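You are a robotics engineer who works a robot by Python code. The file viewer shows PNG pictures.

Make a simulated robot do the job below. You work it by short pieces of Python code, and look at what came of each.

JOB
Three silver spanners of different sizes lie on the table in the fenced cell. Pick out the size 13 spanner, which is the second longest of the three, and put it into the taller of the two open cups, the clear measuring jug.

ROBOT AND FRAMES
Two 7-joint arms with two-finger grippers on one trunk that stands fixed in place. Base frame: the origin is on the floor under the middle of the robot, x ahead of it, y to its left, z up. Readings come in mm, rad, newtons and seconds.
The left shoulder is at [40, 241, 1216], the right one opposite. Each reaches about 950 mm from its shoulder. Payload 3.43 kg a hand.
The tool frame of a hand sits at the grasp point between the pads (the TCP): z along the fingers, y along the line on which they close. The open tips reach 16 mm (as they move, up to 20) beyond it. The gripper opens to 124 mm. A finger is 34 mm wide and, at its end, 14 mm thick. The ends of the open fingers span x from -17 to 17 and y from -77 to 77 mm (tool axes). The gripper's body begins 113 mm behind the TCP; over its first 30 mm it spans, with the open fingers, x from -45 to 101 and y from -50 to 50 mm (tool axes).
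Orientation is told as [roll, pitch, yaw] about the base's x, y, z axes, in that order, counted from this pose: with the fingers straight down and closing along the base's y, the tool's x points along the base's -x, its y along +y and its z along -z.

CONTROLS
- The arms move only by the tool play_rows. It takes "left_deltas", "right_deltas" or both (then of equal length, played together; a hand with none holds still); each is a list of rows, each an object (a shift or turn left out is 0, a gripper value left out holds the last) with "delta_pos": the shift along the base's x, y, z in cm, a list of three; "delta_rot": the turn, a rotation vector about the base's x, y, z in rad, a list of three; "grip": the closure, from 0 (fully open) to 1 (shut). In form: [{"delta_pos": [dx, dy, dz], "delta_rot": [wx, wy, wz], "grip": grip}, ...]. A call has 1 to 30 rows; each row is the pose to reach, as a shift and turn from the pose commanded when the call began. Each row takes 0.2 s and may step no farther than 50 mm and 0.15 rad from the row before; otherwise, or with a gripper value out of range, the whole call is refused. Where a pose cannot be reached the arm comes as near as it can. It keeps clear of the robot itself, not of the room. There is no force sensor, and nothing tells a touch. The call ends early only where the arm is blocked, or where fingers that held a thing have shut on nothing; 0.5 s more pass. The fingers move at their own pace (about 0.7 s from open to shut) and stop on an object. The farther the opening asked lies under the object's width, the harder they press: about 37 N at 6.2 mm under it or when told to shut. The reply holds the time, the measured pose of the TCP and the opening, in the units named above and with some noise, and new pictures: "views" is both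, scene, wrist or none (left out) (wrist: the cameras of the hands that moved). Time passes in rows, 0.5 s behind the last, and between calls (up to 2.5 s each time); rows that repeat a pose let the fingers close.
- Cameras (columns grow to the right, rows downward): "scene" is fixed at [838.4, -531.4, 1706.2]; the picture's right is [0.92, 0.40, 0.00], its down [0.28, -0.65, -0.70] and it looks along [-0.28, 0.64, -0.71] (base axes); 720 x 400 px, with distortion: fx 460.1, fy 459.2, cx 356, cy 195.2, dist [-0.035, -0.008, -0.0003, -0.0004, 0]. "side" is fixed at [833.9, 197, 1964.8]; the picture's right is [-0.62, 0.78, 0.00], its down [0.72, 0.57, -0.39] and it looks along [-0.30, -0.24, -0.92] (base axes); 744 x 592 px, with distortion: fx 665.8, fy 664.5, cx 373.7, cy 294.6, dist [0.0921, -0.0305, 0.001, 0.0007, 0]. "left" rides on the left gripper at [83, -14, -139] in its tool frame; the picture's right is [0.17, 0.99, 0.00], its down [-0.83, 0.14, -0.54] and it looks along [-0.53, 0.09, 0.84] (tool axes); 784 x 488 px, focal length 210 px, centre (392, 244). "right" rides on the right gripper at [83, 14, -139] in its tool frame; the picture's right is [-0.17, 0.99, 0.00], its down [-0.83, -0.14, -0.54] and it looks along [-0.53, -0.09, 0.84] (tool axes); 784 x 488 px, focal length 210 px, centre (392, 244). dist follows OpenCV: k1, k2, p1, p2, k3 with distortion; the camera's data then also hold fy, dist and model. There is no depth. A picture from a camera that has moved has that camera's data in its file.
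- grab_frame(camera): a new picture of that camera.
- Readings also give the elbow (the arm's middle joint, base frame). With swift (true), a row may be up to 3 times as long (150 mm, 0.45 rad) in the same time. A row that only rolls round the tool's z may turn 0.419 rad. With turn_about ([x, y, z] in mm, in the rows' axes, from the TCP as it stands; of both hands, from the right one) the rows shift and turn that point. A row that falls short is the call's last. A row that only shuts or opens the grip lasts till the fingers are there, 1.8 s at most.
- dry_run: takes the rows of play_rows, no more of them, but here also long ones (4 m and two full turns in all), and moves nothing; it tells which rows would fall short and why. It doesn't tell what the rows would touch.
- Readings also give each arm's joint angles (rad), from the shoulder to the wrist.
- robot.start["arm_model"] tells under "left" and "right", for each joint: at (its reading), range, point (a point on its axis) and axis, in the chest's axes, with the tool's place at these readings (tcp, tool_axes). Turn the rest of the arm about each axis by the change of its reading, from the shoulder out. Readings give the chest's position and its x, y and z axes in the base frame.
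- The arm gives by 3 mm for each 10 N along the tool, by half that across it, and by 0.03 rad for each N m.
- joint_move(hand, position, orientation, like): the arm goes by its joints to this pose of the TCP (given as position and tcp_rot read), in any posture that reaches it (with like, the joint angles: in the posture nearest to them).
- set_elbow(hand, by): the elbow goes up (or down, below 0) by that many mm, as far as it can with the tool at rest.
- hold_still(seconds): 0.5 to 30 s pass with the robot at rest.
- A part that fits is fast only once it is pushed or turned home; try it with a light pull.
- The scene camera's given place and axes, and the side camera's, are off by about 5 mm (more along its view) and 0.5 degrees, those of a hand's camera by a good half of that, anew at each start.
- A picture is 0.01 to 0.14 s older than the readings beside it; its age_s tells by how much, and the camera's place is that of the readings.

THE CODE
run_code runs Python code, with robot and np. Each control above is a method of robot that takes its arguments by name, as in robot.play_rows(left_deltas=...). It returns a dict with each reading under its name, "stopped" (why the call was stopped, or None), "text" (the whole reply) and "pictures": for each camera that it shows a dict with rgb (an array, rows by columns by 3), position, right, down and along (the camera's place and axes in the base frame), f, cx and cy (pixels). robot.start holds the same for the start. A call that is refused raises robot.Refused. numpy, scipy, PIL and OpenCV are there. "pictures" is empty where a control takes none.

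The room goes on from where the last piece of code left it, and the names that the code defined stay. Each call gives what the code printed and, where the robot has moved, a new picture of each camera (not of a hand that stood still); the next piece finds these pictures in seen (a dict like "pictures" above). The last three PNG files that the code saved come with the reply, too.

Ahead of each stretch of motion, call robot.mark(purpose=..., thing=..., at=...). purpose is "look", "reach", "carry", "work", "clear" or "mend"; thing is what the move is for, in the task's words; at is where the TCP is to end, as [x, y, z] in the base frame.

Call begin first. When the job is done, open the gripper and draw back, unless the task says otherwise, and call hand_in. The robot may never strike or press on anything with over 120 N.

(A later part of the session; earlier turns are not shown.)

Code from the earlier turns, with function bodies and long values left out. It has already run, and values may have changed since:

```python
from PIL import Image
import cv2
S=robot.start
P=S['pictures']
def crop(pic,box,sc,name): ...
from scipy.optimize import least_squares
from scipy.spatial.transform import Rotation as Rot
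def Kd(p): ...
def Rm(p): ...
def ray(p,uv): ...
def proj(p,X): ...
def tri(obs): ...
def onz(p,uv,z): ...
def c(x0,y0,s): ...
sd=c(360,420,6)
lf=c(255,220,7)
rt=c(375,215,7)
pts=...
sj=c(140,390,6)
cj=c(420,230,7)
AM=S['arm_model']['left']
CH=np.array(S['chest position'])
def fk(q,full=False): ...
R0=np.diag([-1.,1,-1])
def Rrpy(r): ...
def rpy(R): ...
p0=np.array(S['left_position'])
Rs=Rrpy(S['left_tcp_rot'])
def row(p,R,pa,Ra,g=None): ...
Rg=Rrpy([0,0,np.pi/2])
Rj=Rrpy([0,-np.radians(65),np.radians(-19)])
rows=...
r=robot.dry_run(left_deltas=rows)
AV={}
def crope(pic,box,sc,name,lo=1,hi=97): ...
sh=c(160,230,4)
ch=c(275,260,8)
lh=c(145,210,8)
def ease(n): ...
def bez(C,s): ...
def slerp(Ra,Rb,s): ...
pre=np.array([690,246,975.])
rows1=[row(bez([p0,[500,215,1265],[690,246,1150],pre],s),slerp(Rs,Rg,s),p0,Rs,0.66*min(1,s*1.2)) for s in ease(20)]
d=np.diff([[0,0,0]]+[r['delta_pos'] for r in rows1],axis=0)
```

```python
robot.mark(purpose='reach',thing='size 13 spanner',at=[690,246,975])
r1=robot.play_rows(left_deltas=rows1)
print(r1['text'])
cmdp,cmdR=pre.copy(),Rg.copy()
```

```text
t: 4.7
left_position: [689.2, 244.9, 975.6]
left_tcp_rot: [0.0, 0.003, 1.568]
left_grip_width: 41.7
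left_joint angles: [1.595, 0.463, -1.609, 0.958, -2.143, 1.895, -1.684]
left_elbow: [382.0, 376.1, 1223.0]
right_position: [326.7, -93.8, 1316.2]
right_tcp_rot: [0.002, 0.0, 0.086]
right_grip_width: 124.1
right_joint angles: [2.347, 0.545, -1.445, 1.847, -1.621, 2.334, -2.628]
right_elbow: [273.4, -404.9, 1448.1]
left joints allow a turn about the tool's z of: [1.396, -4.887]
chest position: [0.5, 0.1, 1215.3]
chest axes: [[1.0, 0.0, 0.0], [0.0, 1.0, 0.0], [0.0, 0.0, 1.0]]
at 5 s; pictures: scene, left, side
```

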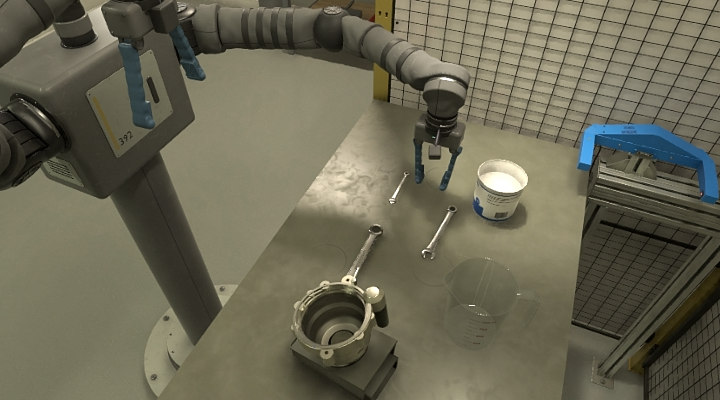

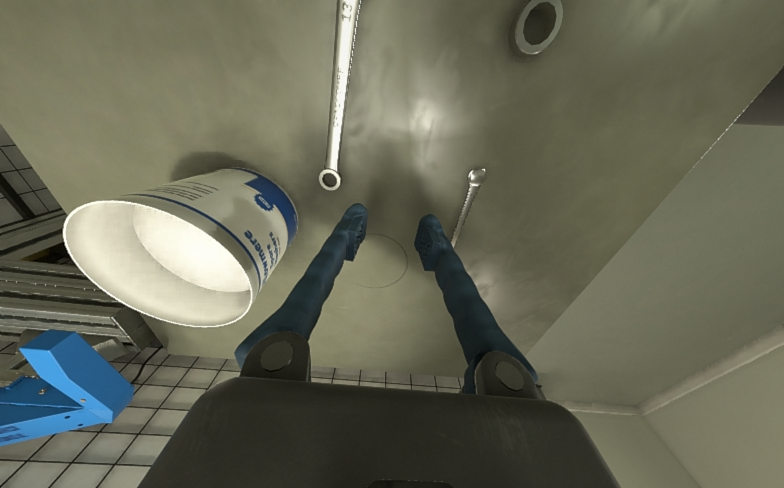

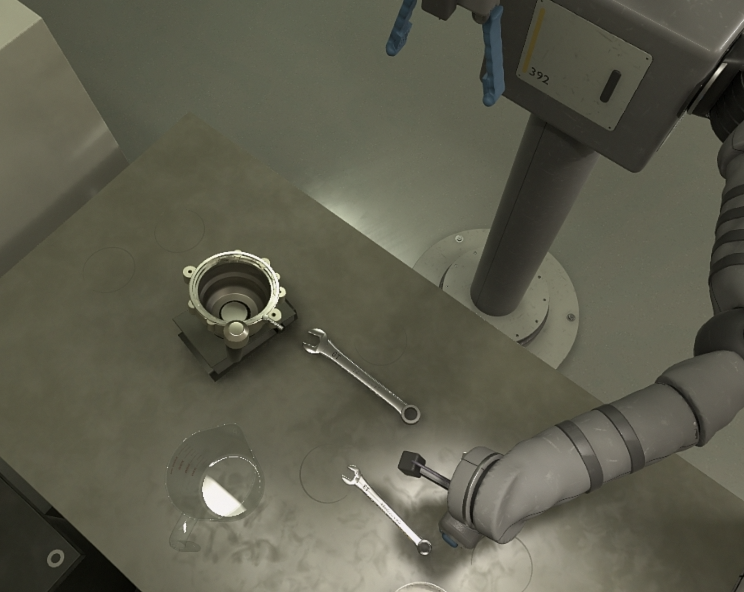

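```python
Q=dict(seen)
Q2={cam:robot.grab_frame(camera=cam)['pictures'][cam] for cam in['scene','side','left']}
for k in Q2: 
    d=np.abs(cv2.GaussianBlur(Q2[k]['rgb'],(3,3),0).astype(int)-cv2.GaussianBlur(Q[k]['rgb'],(3,3),0)).max(2);print(k,(d>40).sum())
print({a:b for a,b in Q2['left'].items() if a!='rgb'})
crop(Q2['side'],(320,440,480,580),7,'a.png')
crop(Q2['scene'],(360,140,480,275),8,'b.png')
crop(Q2['left'],(290,0,590,300),4,'c.png')
```

```text
scene 0
side 0
left 0
{'position': array([ 703.1,  162.9, 1115.4]), 'right': array([-0.9866, -0.1629, -0.0011]), 'down': array([-0.1379,  0.8317,  0.5378]), 'along': array([-0.0868,  0.5307, -0.8431]), 'f': 210.5, 'cx': 392.0, 'cy': 244.0, 'age_s': 0.086}
at 5 s; pictures: a.png, b.png, c.png
```

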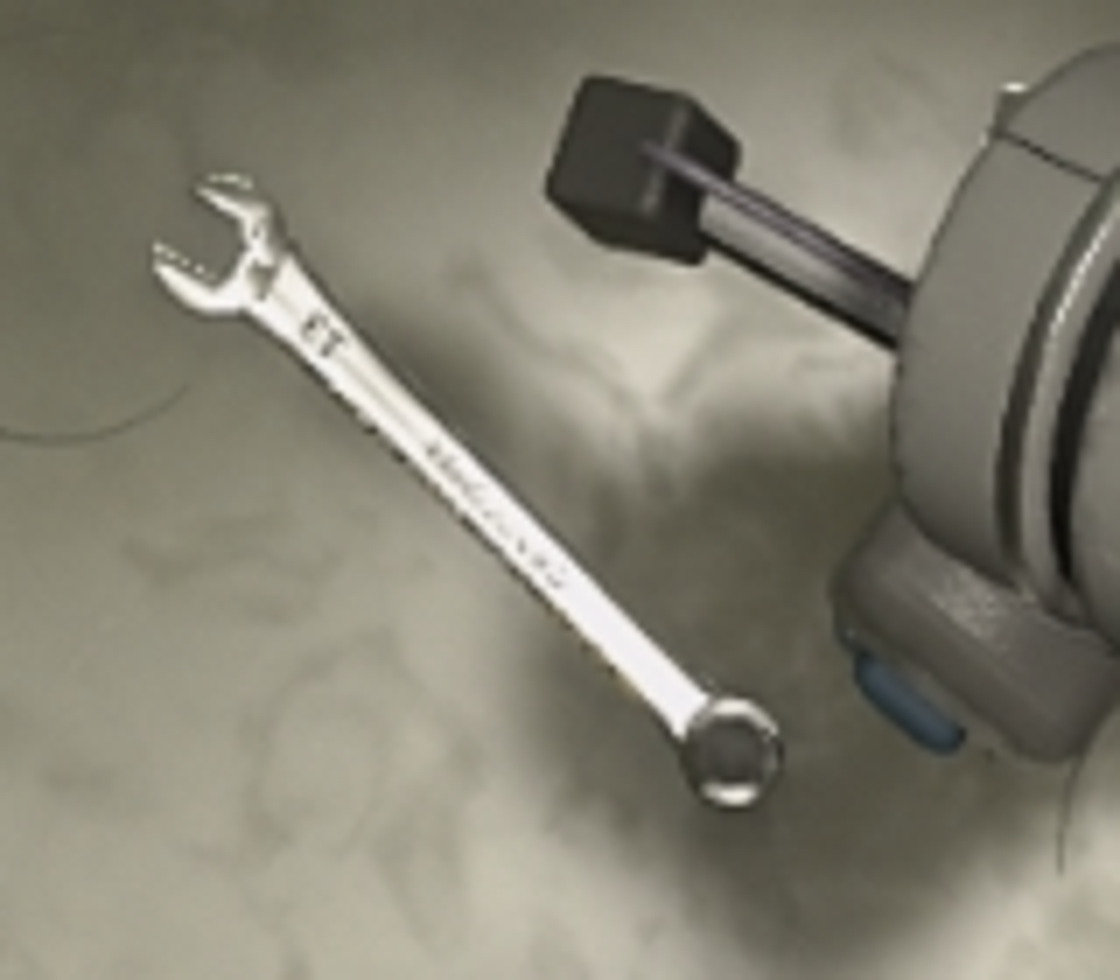

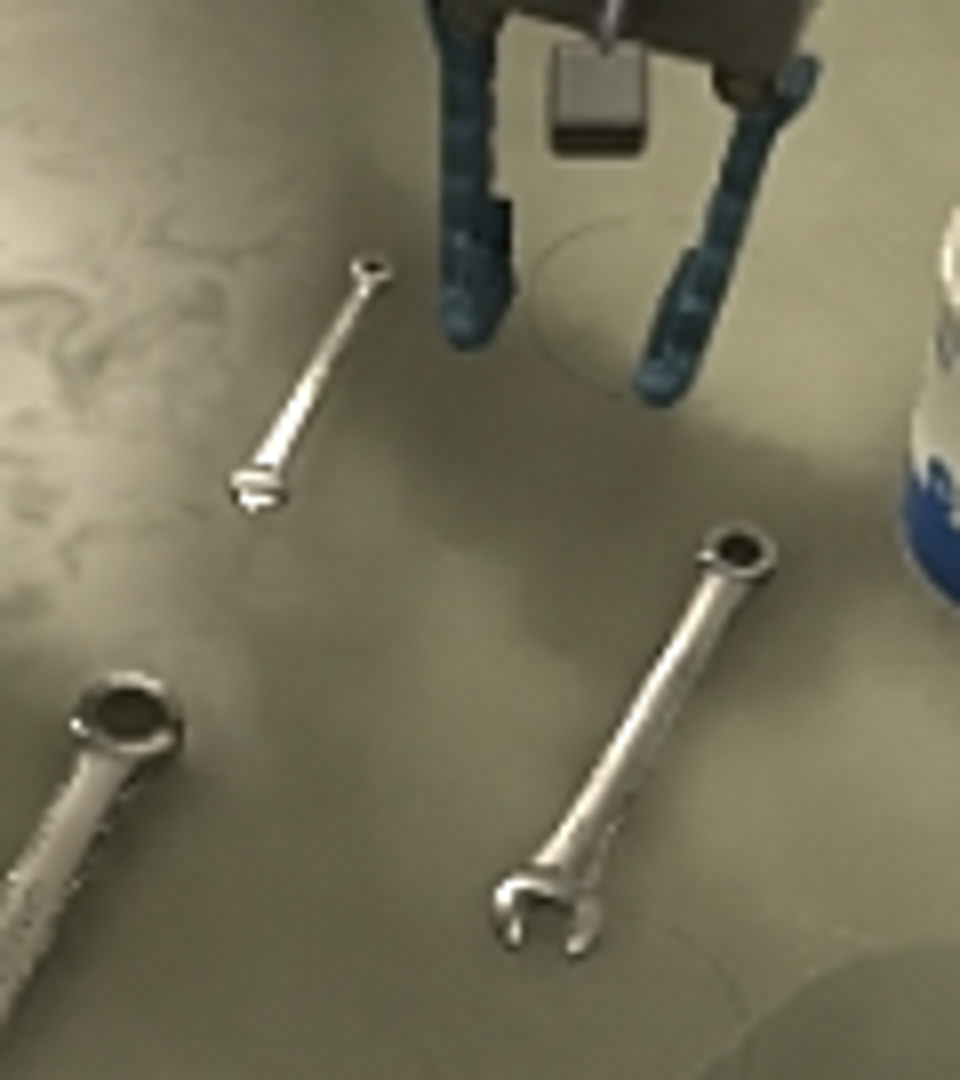

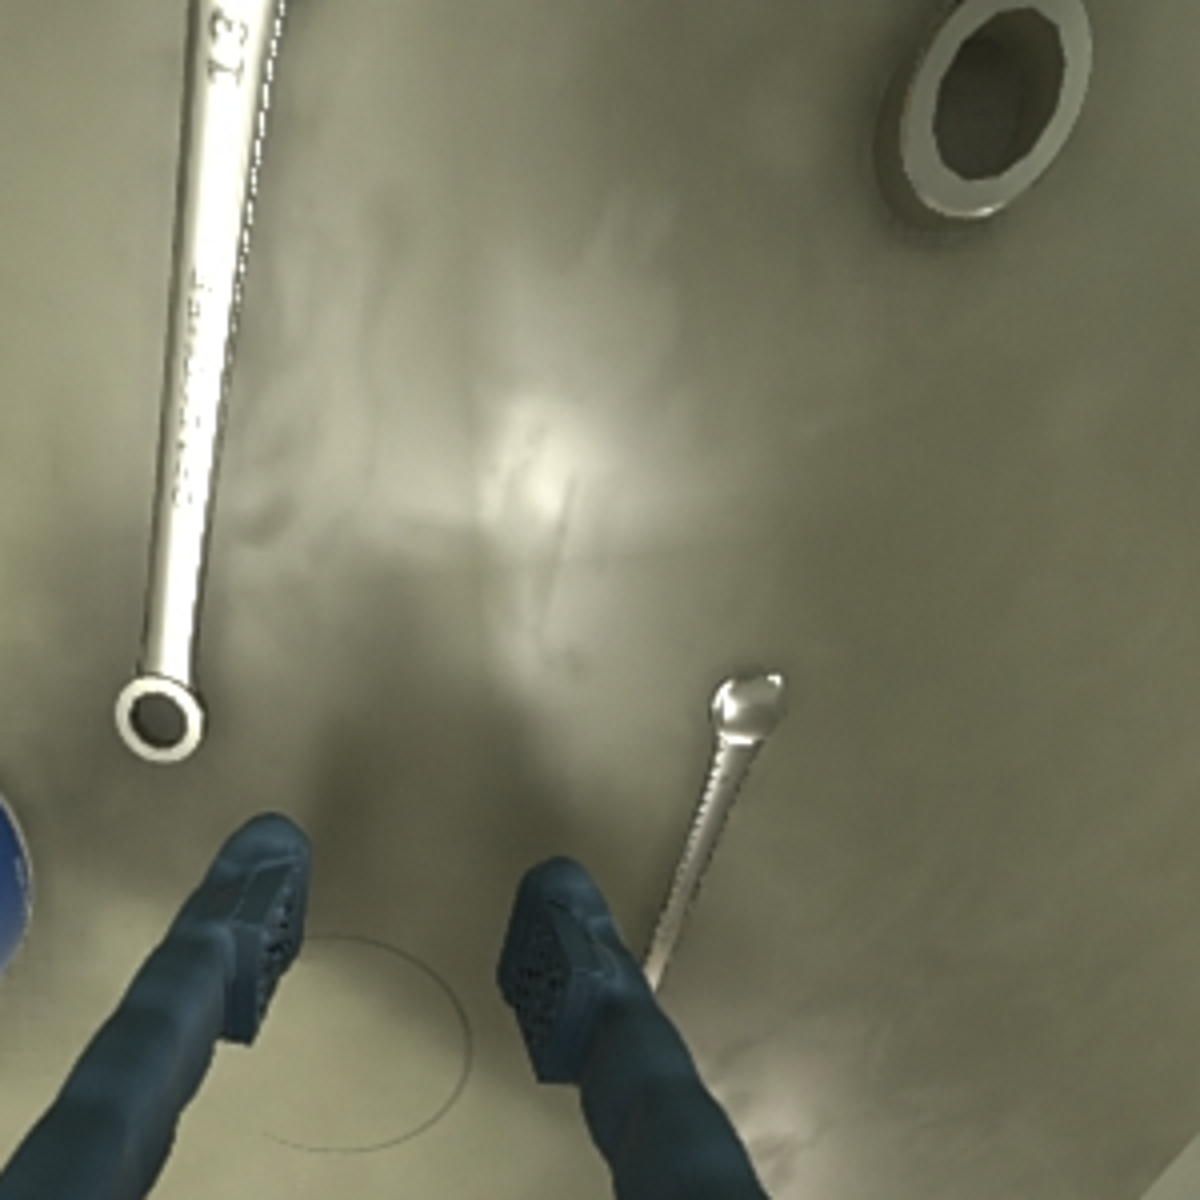

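```python
s2=c(320,440,7);c2=c(360,140,8);l2=c(290,0,4)
V={'side':P['side'],'scene':P['scene'],'left':P['left'],'right':P['right'],'left2':Q2['left']}
mount={'side':0,'scene':1,'left':2,'left2':2,'right':3}
pts['ringL']['left2']=l2(998,92)
pts['ring13n']={'side':s2(733,752),'scene':c2(739,548),'left2':l2(159,719)}
pts['lab13n']={'side':s2(323,336),'left2':l2(229,48)}
pts['jaw13n']={'side':s2(238,262),'scene':c2(548,903)}
pts['tipa']={'side':s2(199,189),'scene':c2(513,940)}
pts['tipb']={'side':s2(156,246),'scene':c2(574,948)}
pts['headS']={'side':sd(634,229),'scene':c2(258,487),'left2':l2(748,707)}
pts['corner']={'scene':np.array([374,98.]),'left':np.array([530,232.])}
pts['corner2']={'side':np.array([191,113.]),'left':np.array([19,110.]),'right':np.array([209,195.])}
pts['bolt']={'side':np.array([459,239.]),}
del pts['bolt']
circ={'A':{'side':[sd(*a) for a in[(838,670),(675,810),(1020,810),(740,702),(950,710)]],
 'left2':[l2(*a) for a in[(330,935),(470,1045),(350,1150),(430,972),(435,1118),(280,1140)]],
 'scene':[c2(*a) for a in[(531,300),(650,215),(570,238),(570,370)]],
 'left':[lf(*a) for a in[(1070,424),(1162,480),(1130,440)]]}}
def adj(p,e):
    R=Rm(p);R2=Rot.from_rotvec(e[3:]).as_matrix()@R
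    d=dict(p);d['position']=p['position']+R.T@e[:3];d['right'],d['down'],d['along']=R2;return d
sig=np.array([[4,4,7]+[np.radians(.4)]*3]*2+[[2,2,3]+[np.radians(.25)]*3]*2)
def BA(verbose=True):
    names=list(pts)
    x0=np.concatenate([np.zeros(24)]+[tri([(V[k],uv) for k,uv in pts[n].items()])[0] for n in names]+[[700,340,900,45]])
    def res(x):
        E=x[:24].reshape(4,6);W={k:adj(V[k],E[mount[k]]) for k in V};r=list((E/sig).ravel())
        for i,n in enumerate(names):
            s=1.5 if n.startswith('corner') else (0.8 if n in('jaw13','jaw13n','tipa','tipb','headS') else 0.4)
            for k,uv in pts[n].items(): r+=list((proj(W[k],x[24+3*i:27+3*i])[0]-uv)/s)
        cx,cy,cz,cr=x[-4:]
        for k,L in circ['A'].items():
            for uv in L:
                X=onz(W[k],uv,cz);mm=np.linalg.norm(X-W[k]['position'])/W[k]['f']
                r.append((np.hypot(X[0]-cx,X[1]-cy)-cr)/mm/0.6)
        return np.array(r)
    o=least_squares(res,x0,x_scale='jac');C=np.linalg.inv(o.jac.T@o.jac);sd_=np.sqrt(np.diag(C))
    E=o.x[:24].reshape(4,6);X={n:o.x[24+3*i:27+3*i] for i,n in enumerate(names)}
    if verbose:
        print('chi2',2*o.cost,len(o.fun)-len(x0));print(np.c_[E[:,:3],np.degrees(E[:,3:])].round(2))
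        for i,n in enumerate(names):print(n,X[n].round(1),sd_[24+3*i:27+3*i].round(1))
        print('circle',o.x[-4:].round(1),sd_[-4:].round(1))
    return E,X
np.set_printoptions(suppress=True)
E,X=BA()
```

```text
chi2 32.97153312555644 61
[[-0.08  1.57  3.43 -0.1  -0.12  0.22]
 [-0.51 -0.16 -6.93  0.1   0.18  0.11]
 [ 1.09  1.03 -1.2   0.43  0.2  -0.23]
 [ 1.02  0.68  3.72  0.15 -0.12 -0.01]]
ring13 [689.3 273.5 907.5] [1.1 1.  2.6]
jaw13 [688.7 128.6 905.6] [1.5 1.4 3. ]
ringS [609.2 308.9 905.2] [1.  1.  2.6]
ringL [610.   98.9 912.8] [1.1 1.1 2.3]
lugA [ 647.3 -134.1 1049.3] [1.5 1.5 2.2]
lugB [ 675.3 -271.7 1061.7] [1.8 2.  2.4]
knob [ 700.5 -153.1 1072.4] [1.5 1.6 2.2]
ring13n [752.7 231.1 911.3] [1.1 1.1 2.5]
lab13n [741.4 113.5 909.1] [1.3 1.3 3.2]
jaw13n [739.6  88.6 904.1] [1.6 1.6 3.7]
tipa [733.6  72.2 904.9] [1.6 1.6 3.7]
tipb [749.5  73.  909.2] [1.6 1.6 3.6]
headS [609.5 206.5 903.6] [1.5 1.2 3.6]
corner [400.1 601.9 898.7] [3.4 7.5 7.9]
corner2 [ 404.1 -589.1  903.5] [2.8 5.9 5.7]
circle [699.7 332.7 902.9  43.6] [1.1 1.1 2.4 0.5]
at 5 s; pictures: none, as the robot has not moved
```

```python
q=np.array(r1['left_joint angles']);Xf,Tf,pp=fk(q,True);print(Xf,pp.round(0))
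for e in[0.035,0.1,0.2,0.3,0.4,0.5,0.6,0.7,0.958]:
    q2=q.copy();q2[3]=e;pp=fk(q2,True)[2];print(e,np.linalg.norm(pp[5]-pp[1]).round(1))
W={k:adj(V[k],E[mount[k]]) for k in V}
# shank edges in the hand camera
for (a,b) in [((144,650),(197,650)),((156,500),(217,500)),((172,300),(241,300)),((184,100),(269,100))]:
    A=onz(W['left2'],l2(*a),906);B=onz(W['left2'],l2(*b),906);print(((A+B)/2).round(1),np.linalg.norm(A-B).round(1))
for n in['tipa','tipb']:print(onz(W['side'],pts[n]['side'],906))
print(onz(W['left2'],l2(160,763),910),onz(W['left2'],l2(160,673),910))
yaw=np.radians(90-5.5)
def Rgr(lean,yaw=yaw):
    ax=np.array([np.cos(yaw),np.sin(yaw),0]);return Rot.from_rotvec(-ax*np.radians(lean)).as_matrix()@Rrpy([0,0,yaw])
for lean in[0,2,3,4,5,6,8,10]:
    R=Rgr(lean);t=robot.dry_run(left_deltas=[row([750,204,945],R,cmdp,cmdR),row([750,204,921],R,cmdp,cmdR)])['text'];print(lean,R[:,2].round(3),t)
```

```text
[689.88488625 245.98915186 975.06521494] [[  40.  168. 1215.]
 [  40.  241. 1215.]
 [ 139.  290. 1218.]
 [ 382.  377. 1222.]
 [ 491.  354. 1222.]
 [ 690.  247. 1220.]
 [ 690.  247. 1165.]]
0.035 700.1
0.1 701.3
0.2 701.8
0.3 700.6
0.4 697.6
0.5 692.8
0.6 686.4
0.7 678.2
0.958 649.4
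[751.4 215.5 906. ] 12.7
[748.2 183.3 906. ] 13.3
[744.8 148.1 906. ] 13.6
[742.1 119.3 906. ] 15.2
[733.87224999  72.31812244 906.        ]
[749.06147392  72.61276234 906.        ]
[752.93251996 242.31872534 910.        ] [752.91854656 220.13797934 910.        ]
0 [ 0.  0. -1.] left hand would fall short: row 1, 2 (row 1: the arm is stretched; short by 10.0 mm and 0.017 rad; no clear posture reaches the last pose from here; it does with the tool turned by [-0.017, -0.262, 0.0] rad about the base axes)
2 [ 0.035 -0.003 -0.999] every row is in reach
3 [ 0.052 -0.005 -0.999] every row is in reach
4 [ 0.069 -0.007 -0.998] every row is in reach
5 [ 0.087 -0.008 -0.996] every row is in reach
6 [ 0.104 -0.01  -0.995] every row is in reach
8 [ 0.139 -0.013 -0.99 ] every row is in reach
10 [ 0.173 -0.017 -0.985] every row is in reach
at 5 s; pictures: scene, side
```

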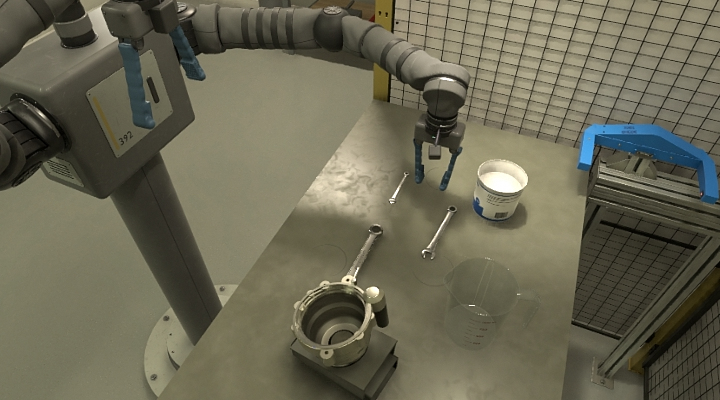

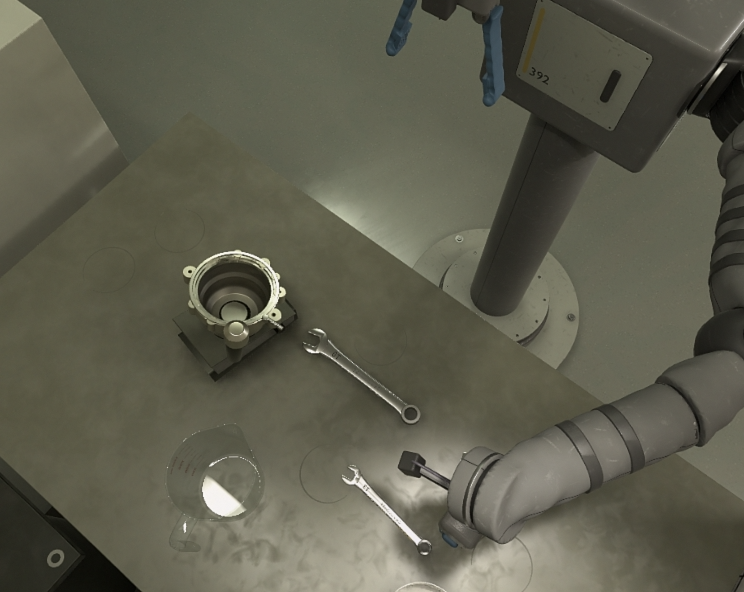

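```python
def fitc(obs,x0,Wc):
    def res(x):
        return [np.linalg.norm(onz(Wc[k],uv,x[2])[:2]-x[:2])-x[3] for k,uv in obs]
    o=least_squares(res,x0);return o.x.round(1),np.round(o.fun,1)
rimobs=[('side',sj(*a)) for a in[(165,463),(153,565),(172,638),(265,745),(328,776),(425,777),(480,768),(620,668),(268,298),(320,264)]]+[('scene',cj(*a)) for a in[(400,195),(485,200),(618,275),(690,380),(700,450),(630,565),(520,601),(440,594),(330,550)]]
baseobs=[('side',sj(*a)) for a in[(373,600),(430,445),(560,401),(690,465),(719,548),(635,720),(540,760),(430,715)]]+[('scene',cj(*a)) for a in[(182,680),(200,580),(330,520),(490,595),(533,700),(490,795),(370,843),(250,795)]]
print(fitc(rimobs,[868,-50,1045,60],W));print(fitc(baseobs,[868,-50,905,50],W))
print('spout',tri([(W['side'],sj(575,203)),(W['scene'],cj(165,355))]))
crope(Q2['side'],(140,390,320,570),6,'a.png',1,90)
crope(Q2['scene'],(420,230,570,370),7,'b.png')
crope(Q2['left'],(320,190,470,290),8,'c.png',0,45)
```

```text
(array([ 865.5,  -49.5, 1046.6,   58.5]), array([-0.4,  0.4,  0.3,  0. ,  0.8, -0.2,  0.5, -0.1,  0.3,  0.1, -0.5,
        0.8, -0.8, -0.5, -0.1, -0.2, -0.2, -0.4,  0.1]))
(array([865.7, -50.7, 906.9,  45.8]), array([-3.6, -1. , -3.2, -2. , -1.6, -2.2, -1.6, -4.4,  1.1,  1.9,  2.5,
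        3.4,  3.2,  1.5,  3.4,  2.6]))
spout (array([ 798.01280362,  -68.38980448, 1046.35200651]), [array([ 0., -0.]), array([0.1, 0. ])])
at 5 s; pictures: a.png, b.png, c.png
```

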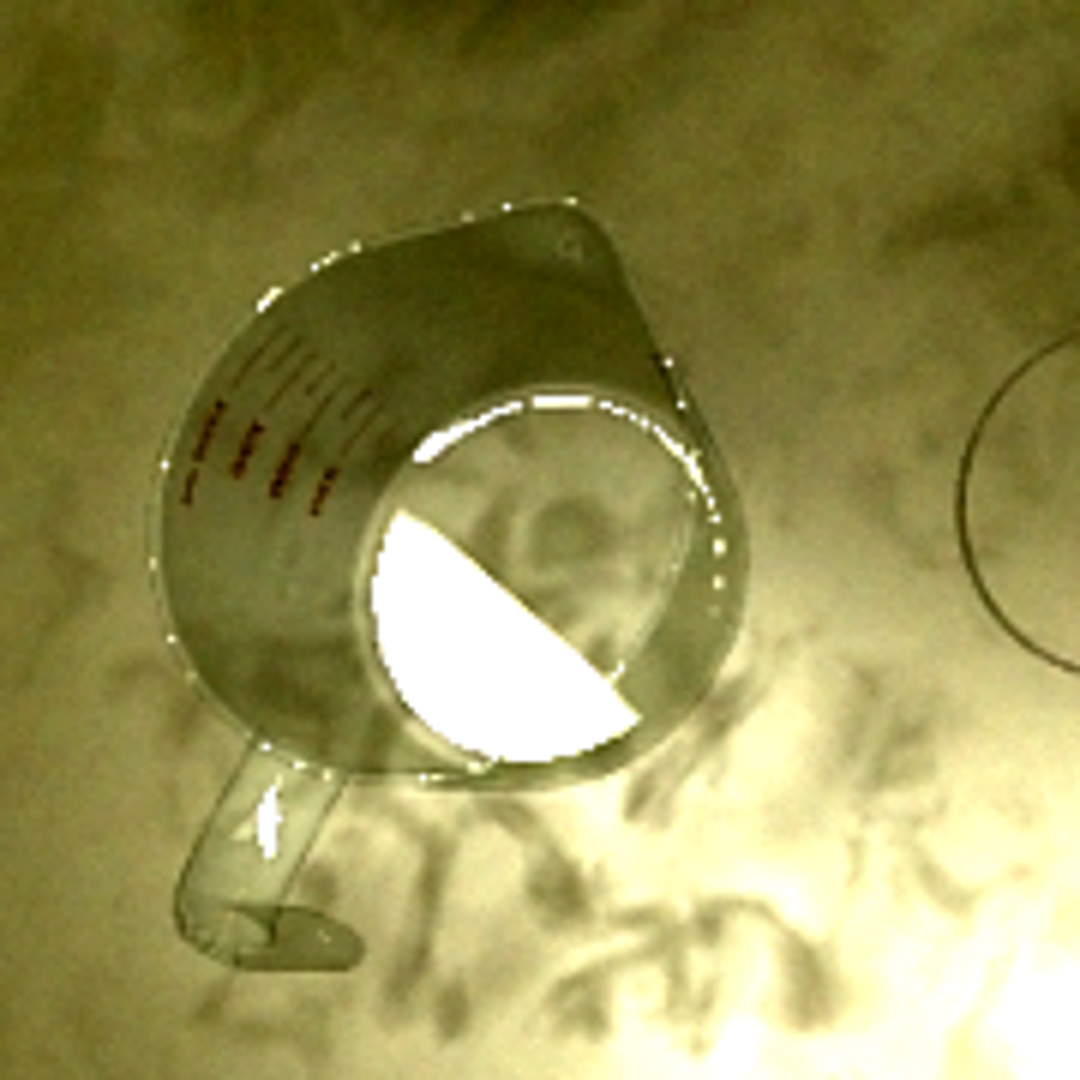

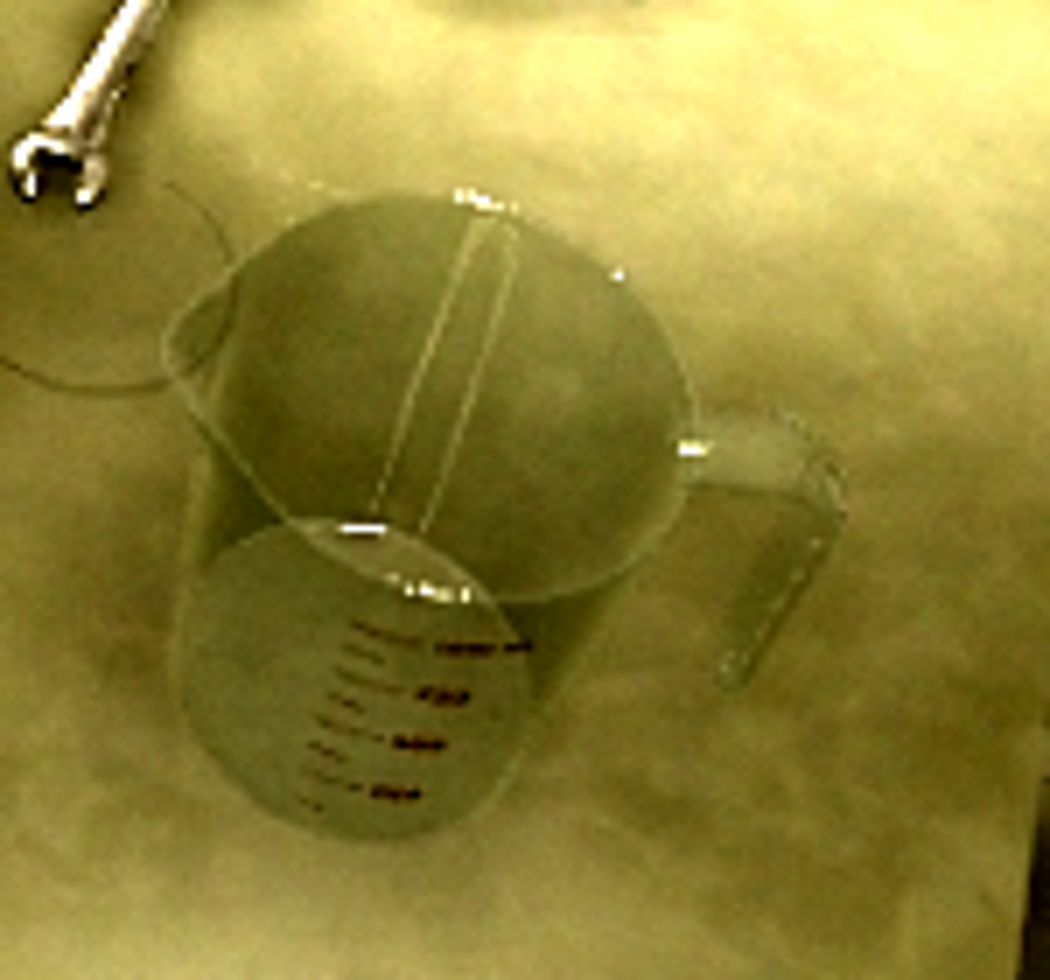

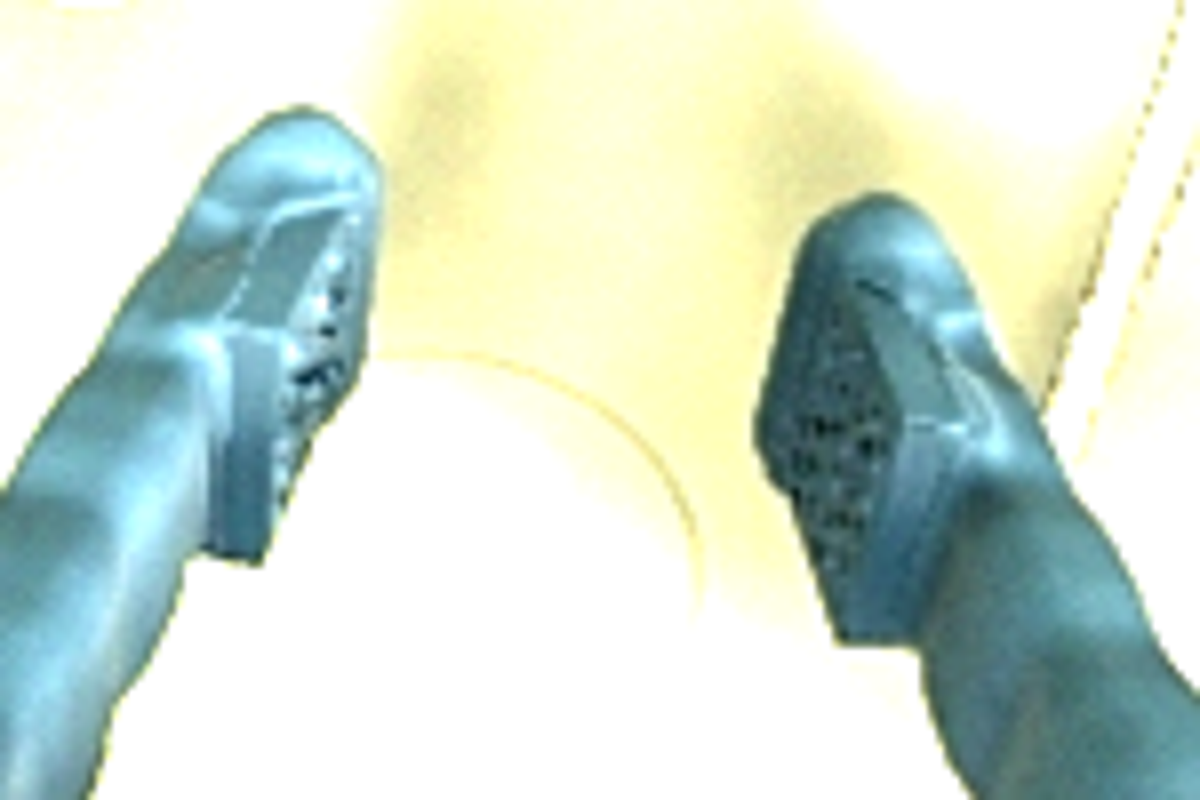

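```python
def go(poses,dry=False,views=None):
    global cmdp,cmdR
    rows=[row(p,R,cmdp,cmdR,g) for p,R,g in poses]
    if dry: 
        pp=np.array([cmdp]+[p for p,_,_ in poses]);RR=[cmdR]+[R for _,R,_ in poses]
        print('max step',np.linalg.norm(np.diff(pp,axis=0),axis=1).max().round(1),max(Rot.from_matrix(b@a.T).magnitude() for a,b in zip(RR[:-1],RR[1:])))
        t=robot.dry_run(left_deltas=rows)['text'];print(t);return t
    r=robot.play_rows(left_deltas=rows)
    cmdp,cmdR=np.array(poses[-1][0],float),poses[-1][1]
    print(r['stopped'],{k:r[k] for k in r if k.startswith('left')});print('cmd',cmdp.round(1),rpy(cmdR).round(3))
    return r
Rk=Rgr(4);pg=np.array([749.1,204,940])
poses=[(bez([cmdp,[735,214,972],pg],s),slerp(cmdR,Rk,s),0.66+0.08*s) for s in ease(6)]
if 'every row' in go(poses,True):
    robot.mark(purpose='reach',thing='size 13 spanner',at=list(pg))
    r2=go(poses)
```

```text
max step 21.6 0.02966986285022813
every row is in reach
None {'left_position': [748.3, 203.7, 940.8], 'left_tcp_rot': [-0.069, -0.001, 1.477], 'left_grip_width': 32.9, 'left_joint angles': [1.532, 0.18, -1.597, 0.489, -2.114, 1.751, -1.894], 'left_elbow': [407.4, 274.2, 1200.5], "left joints allow a turn about the tool's z of": [1.047, -5.061]}
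cmd [749.1 204.  940. ] [-0.07   0.     1.475]
at 6 s; pictures: scene, left, side
```

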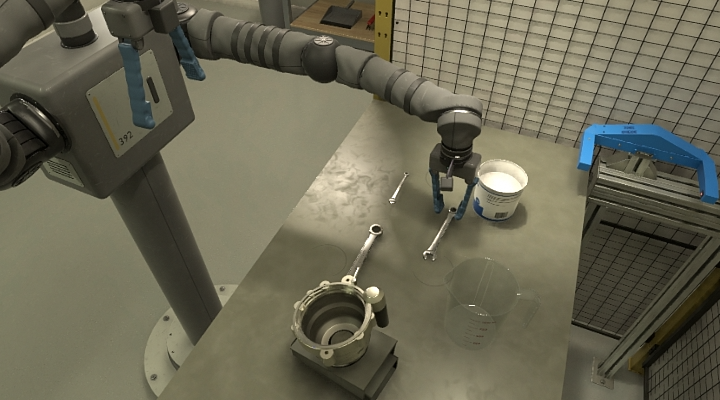

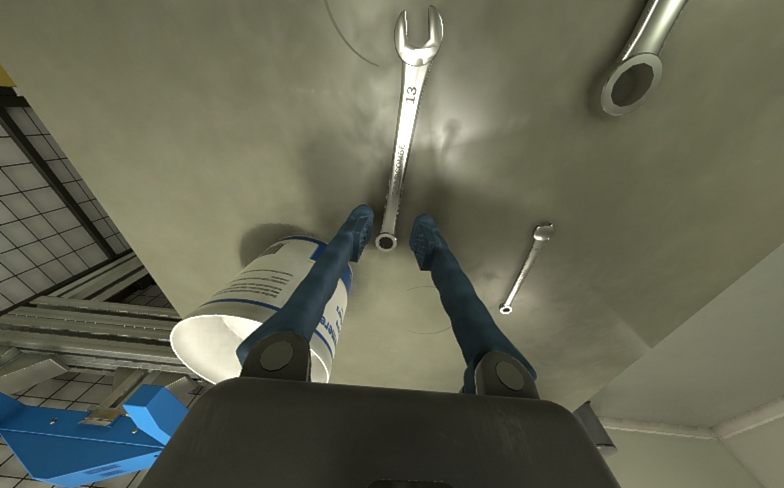

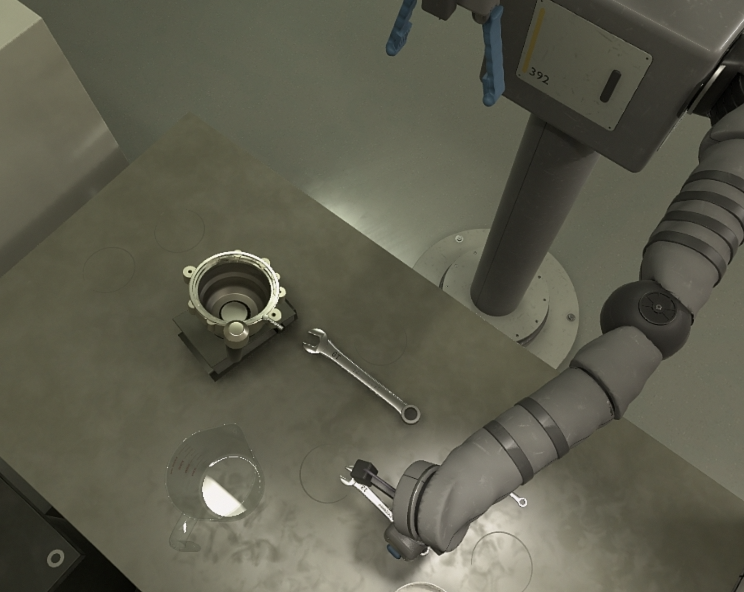

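```python
Q3=dict(seen)
crop(Q3['left'],(310,0,470,130),8,'a.png')
crop(Q3['left'],(340,190,570,345),6,'b.png')
crop(Q3['left'],(570,30,690,140),8,'c.png')
```

```text
at 6 s; pictures: a.png, b.png, c.png
```

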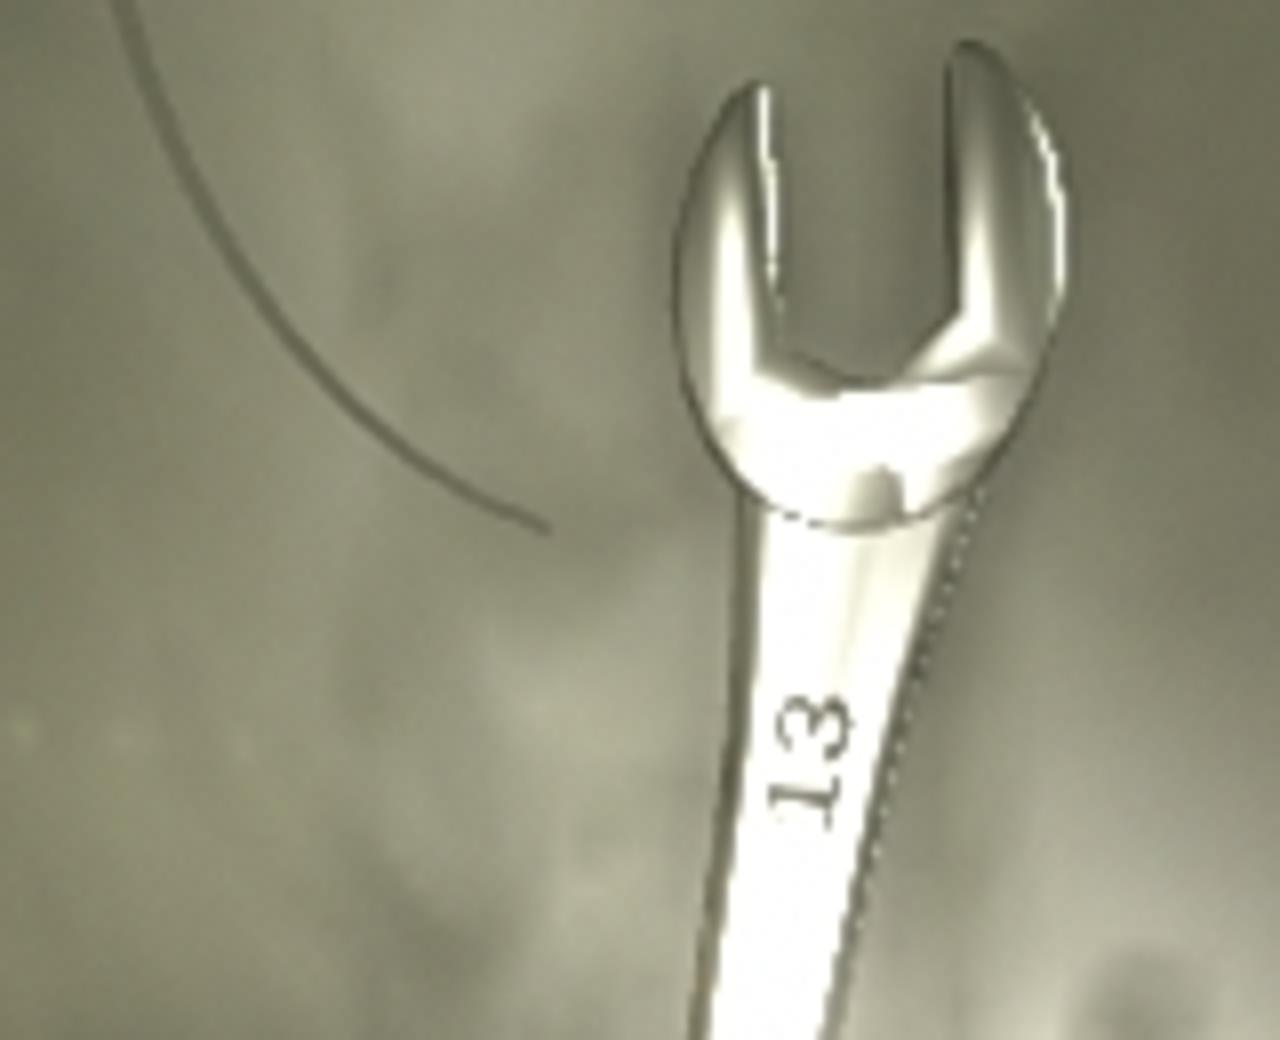

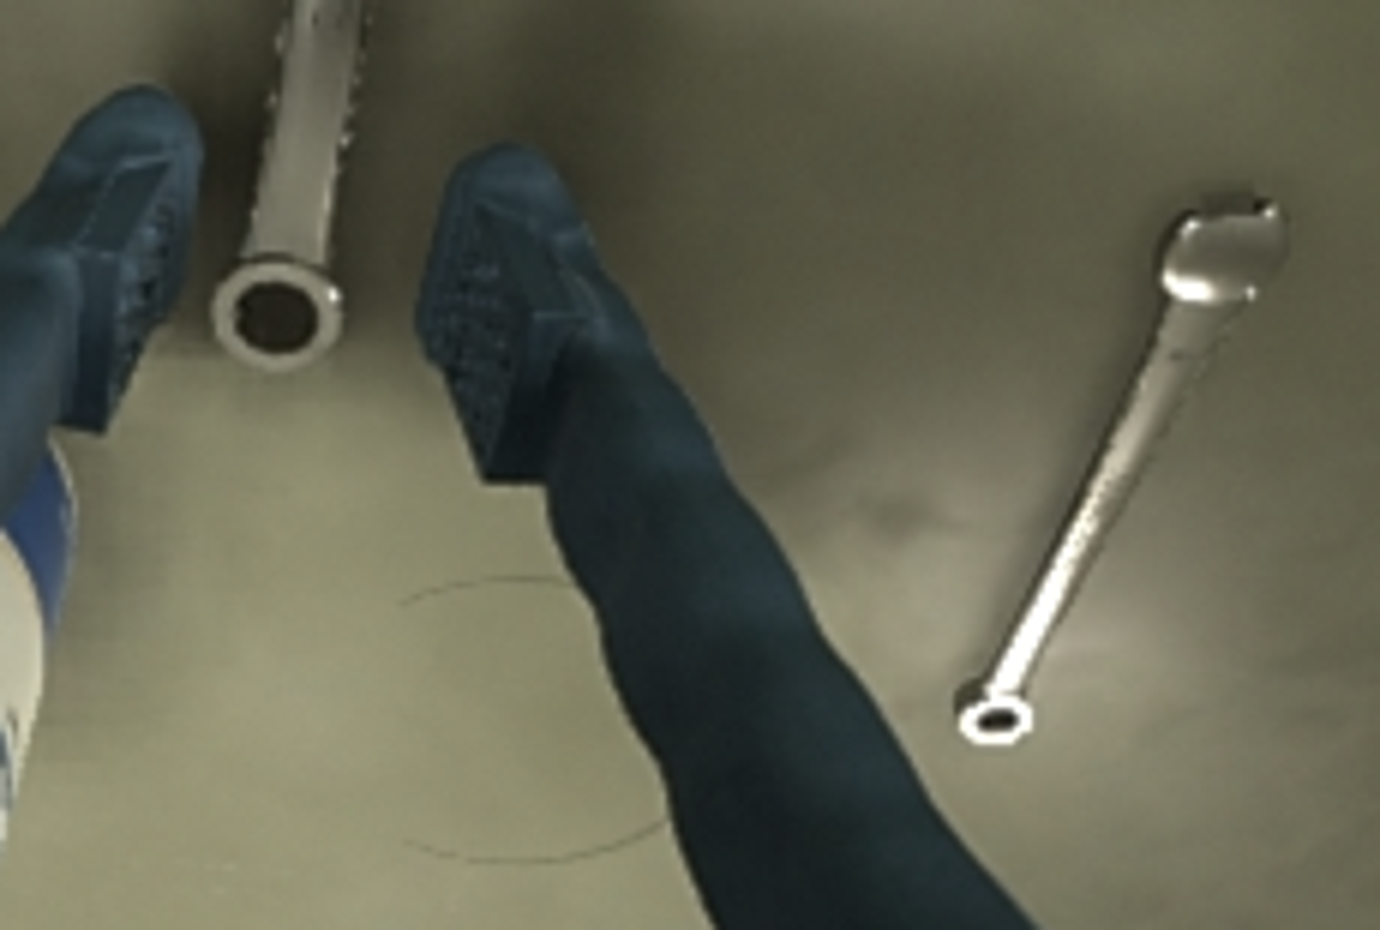

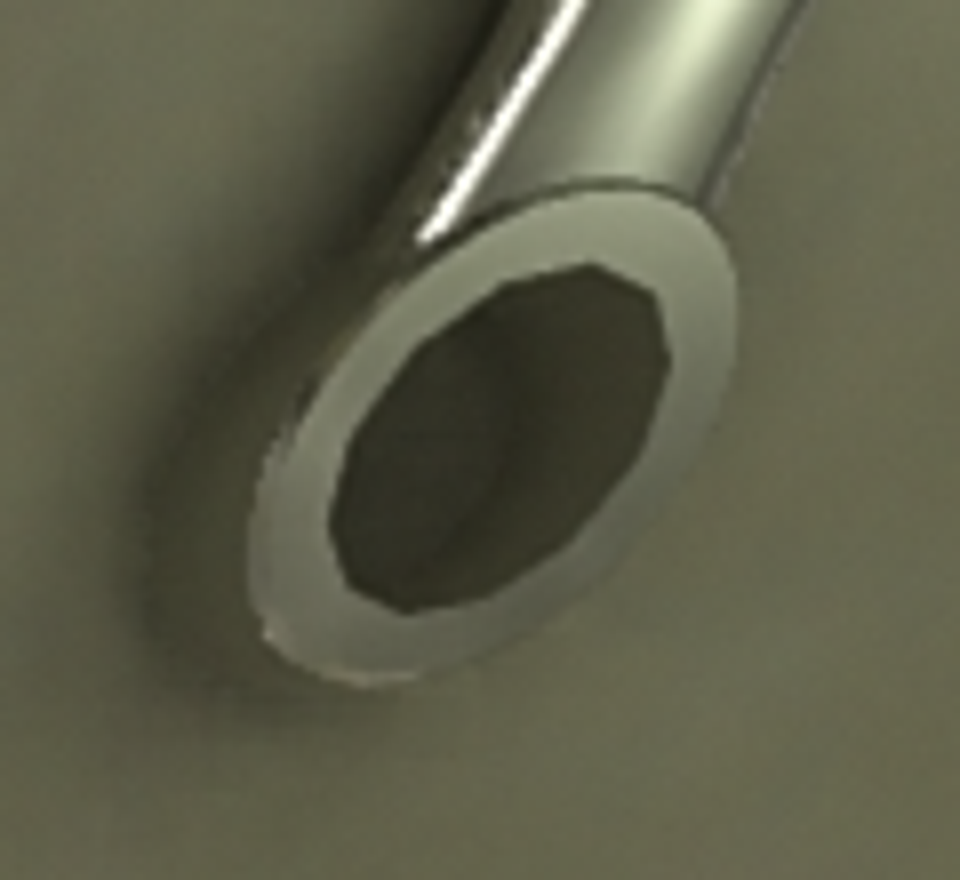

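```python
V['left3']=Q3['left'];mount['left3']=2
a3=c(310,0,8);b3=c(340,190,6);c3=c(570,30,8)
pts['ring13n']['left3']=b3(277,316);pts['ringS']['left3']=b3(996,720);pts['headS']['left3']=b3(1222,255)
pts['ringL']['left3']=c3(497,443);pts['lab13n']['left3']=a3(810,762)
pts['tipa']['left3']=a3(965,45);pts['tipb']['left3']=a3(760,85);pts['jaw13n']['left3']=a3(868,386)
pts['arcend']={'left3':a3(550,530),'side':s2(189,386),'scene':cj(166,181)}
circ['A']['left3']=[b3(*a) for a in[(402,603),(520,577),(410,843),(520,862),(660,823)]]
E,X=BA()
W={k:adj(V[k],E[mount[k]]) for k in V}
Rt=Rrpy(r2['left_tcp_rot']);pt=np.array(r2['left_position'])
for n in['ring13n','lab13n','jaw13n','tipa','tipb']:print(n,(Rt.T@(X[n]-pt)).round(1))
for n in['ring13n','lab13n','ringL']:print(n,tri([(V[k],pts[n][k]) for k in['left2','left3']]),tri([(W[k],pts[n][k]) for k in['left2','left3']]))
def ontool(p,uv,ax,val,Rt,pt):
    o,v=ray(p,uv);o=Rt.T@(o-pt);v=Rt.T@v;return o+v*(val-o[ax])/v[ax]
for nm,Wc in(('nominal',V),('adj',W)):
    print(nm,[ontool(Wc['left3'],b3(*a),2,12,Rt,pt).round(1) for a in[(140,147),(505,203)]],[ontool(Wc['left3'],b3(*a),2,-16,Rt,pt).round(1) for a in[(120,255),(533,315),(103,434),(484,482)]])
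```

```text
chi2 90.22773182833939 85
[[ 0.42  0.05  0.1  -0.06 -0.02  0.26]
 [ 1.93  3.9  -7.41 -0.12  0.31 -0.18]
 [ 1.4   0.66 -2.32  0.46  0.3  -0.19]
 [ 0.27  0.9   1.87  0.17 -0.09 -0.05]]
ring13 [689.7 273.1 907.1] [0.9 1.  2.5]
jaw13 [689.2 127.7 905.6] [1.2 1.3 2.9]
ringS [609.3 308.3 906.9] [0.7 0.9 2.2]
ringL [610.3  98.2 913.2] [0.7 0.9 2.2]
lugA [ 647.9 -135.6 1049.8] [1.1 1.2 2.1]
lugB [ 676.  -273.5 1062.7] [1.3 1.6 2.2]
knob [ 701.2 -154.8 1072.9] [1.1 1.3 2. ]
ring13n [753.5 230.9 908.9] [0.8 1.  2.3]
lab13n [742.7 111.3 904.1] [0.8 1.  2.5]
jaw13n [741.   87.1 904.7] [0.9 1.1 3.1]
tipa [736.4  69.5 908.3] [0.9 1.1 2.9]
tipb [750.9  72.1 908.7] [0.9 1.1 2.9]
headS [609.8 205.9 904. ] [1.2 1.1 2.8]
corner [400.2 601.7 899.4] [3.3 7.3 7.7]
corner2 [ 404.2 -593.2  903.1] [2.4 5.4 5.5]
arcend [767.2  96.1 897.5] [0.9 1.  2.4]
circle [699.9 332.7 902.1  43.8] [0.8 1.  2.2 0.3]
ring13n [-27.6  -0.4  32.1]
lab13n [92.5 -0.5 36.7]
jaw13n [116.9  -1.2  36.1]
tipa [134.7   1.5  32.3]
tipb [130.8 -12.6  32.9]
ring13n (array([754.65879741, 230.91404394, 904.05623594]), [array([ 0.3, -0.2]), array([-0.3,  0.2])]) (array([753.9721981 , 231.34277546, 907.50108728]), [array([ 0.3, -0.1]), array([-0.2,  0.1])])
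lab13n (array([744.11420537, 110.44504359, 901.13388227]), [array([ 0.1, -0. ]), array([-0.,  0.])]) (array([742.87315614, 111.12584998, 903.04657902]), [array([-0. ,  0.1]), array([ 0.1, -0. ])])
ringL (array([611.48713618,  96.90937454, 911.48175362]), [array([-0.2,  0.2]), array([ 0.3, -0.2])]) (array([610.10264469,  98.19420337, 913.10632055]), [array([-0.2,  0.3]), array([ 0.3, -0.2])])
nominal [array([ 11. , -24.2,  12. ]), array([10.9, 24.6, 12. ])] [array([ 10.8, -23.2, -16. ]), array([ 10.8,  24.3, -16. ]), array([-14.6, -23.1, -16. ]), array([-14.2,  24.6, -16. ])]
adj [array([  9.3, -23.8,  12. ]), array([ 9., 26., 12.])] [array([  9. , -22.7, -16. ]), array([  8.8,  25.9, -16. ]), array([-17.2, -22.8, -16. ]), array([-17. ,  26.2, -16. ])]
at 6 s; pictures: none, as the robot has not moved
```

```python
pk=np.array([751.3,204.8,916.0])
poses=[(cmdp+(pk-cmdp)*s,Rk,g) for s,g in zip([0.25,0.6,0.85,0.96,1,1],[0.8,0.8,0.8,0.8,1,1])]+[(pk,Rk,1)]
if 'every row' in go(poses,True):
    robot.mark(purpose='reach',thing='size 13 spanner',at=list(pk))
    r3=go(poses)
    crop(robot.grab_frame(camera='left')['pictures']['left'],(320,150,470,300),7,'a.png')
```

```text
max step 8.4 3.146544765600396e-17
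every row is in reach
None {'left_position': [750.9, 203.8, 921.6], 'left_tcp_rot': [-0.071, -0.003, 1.477], 'left_grip_width': 0.0, 'left_joint angles': [1.503, 0.14, -1.593, 0.401, -2.105, 1.716, -1.925], 'left_elbow': [408.4, 263.7, 1188.2], "left joints allow a turn about the tool's z of": [1.047, -5.061]}
cmd [751.3 204.8 916. ] [-0.07   0.     1.475]
at 8 s; pictures: scene, left, side, a.png
```

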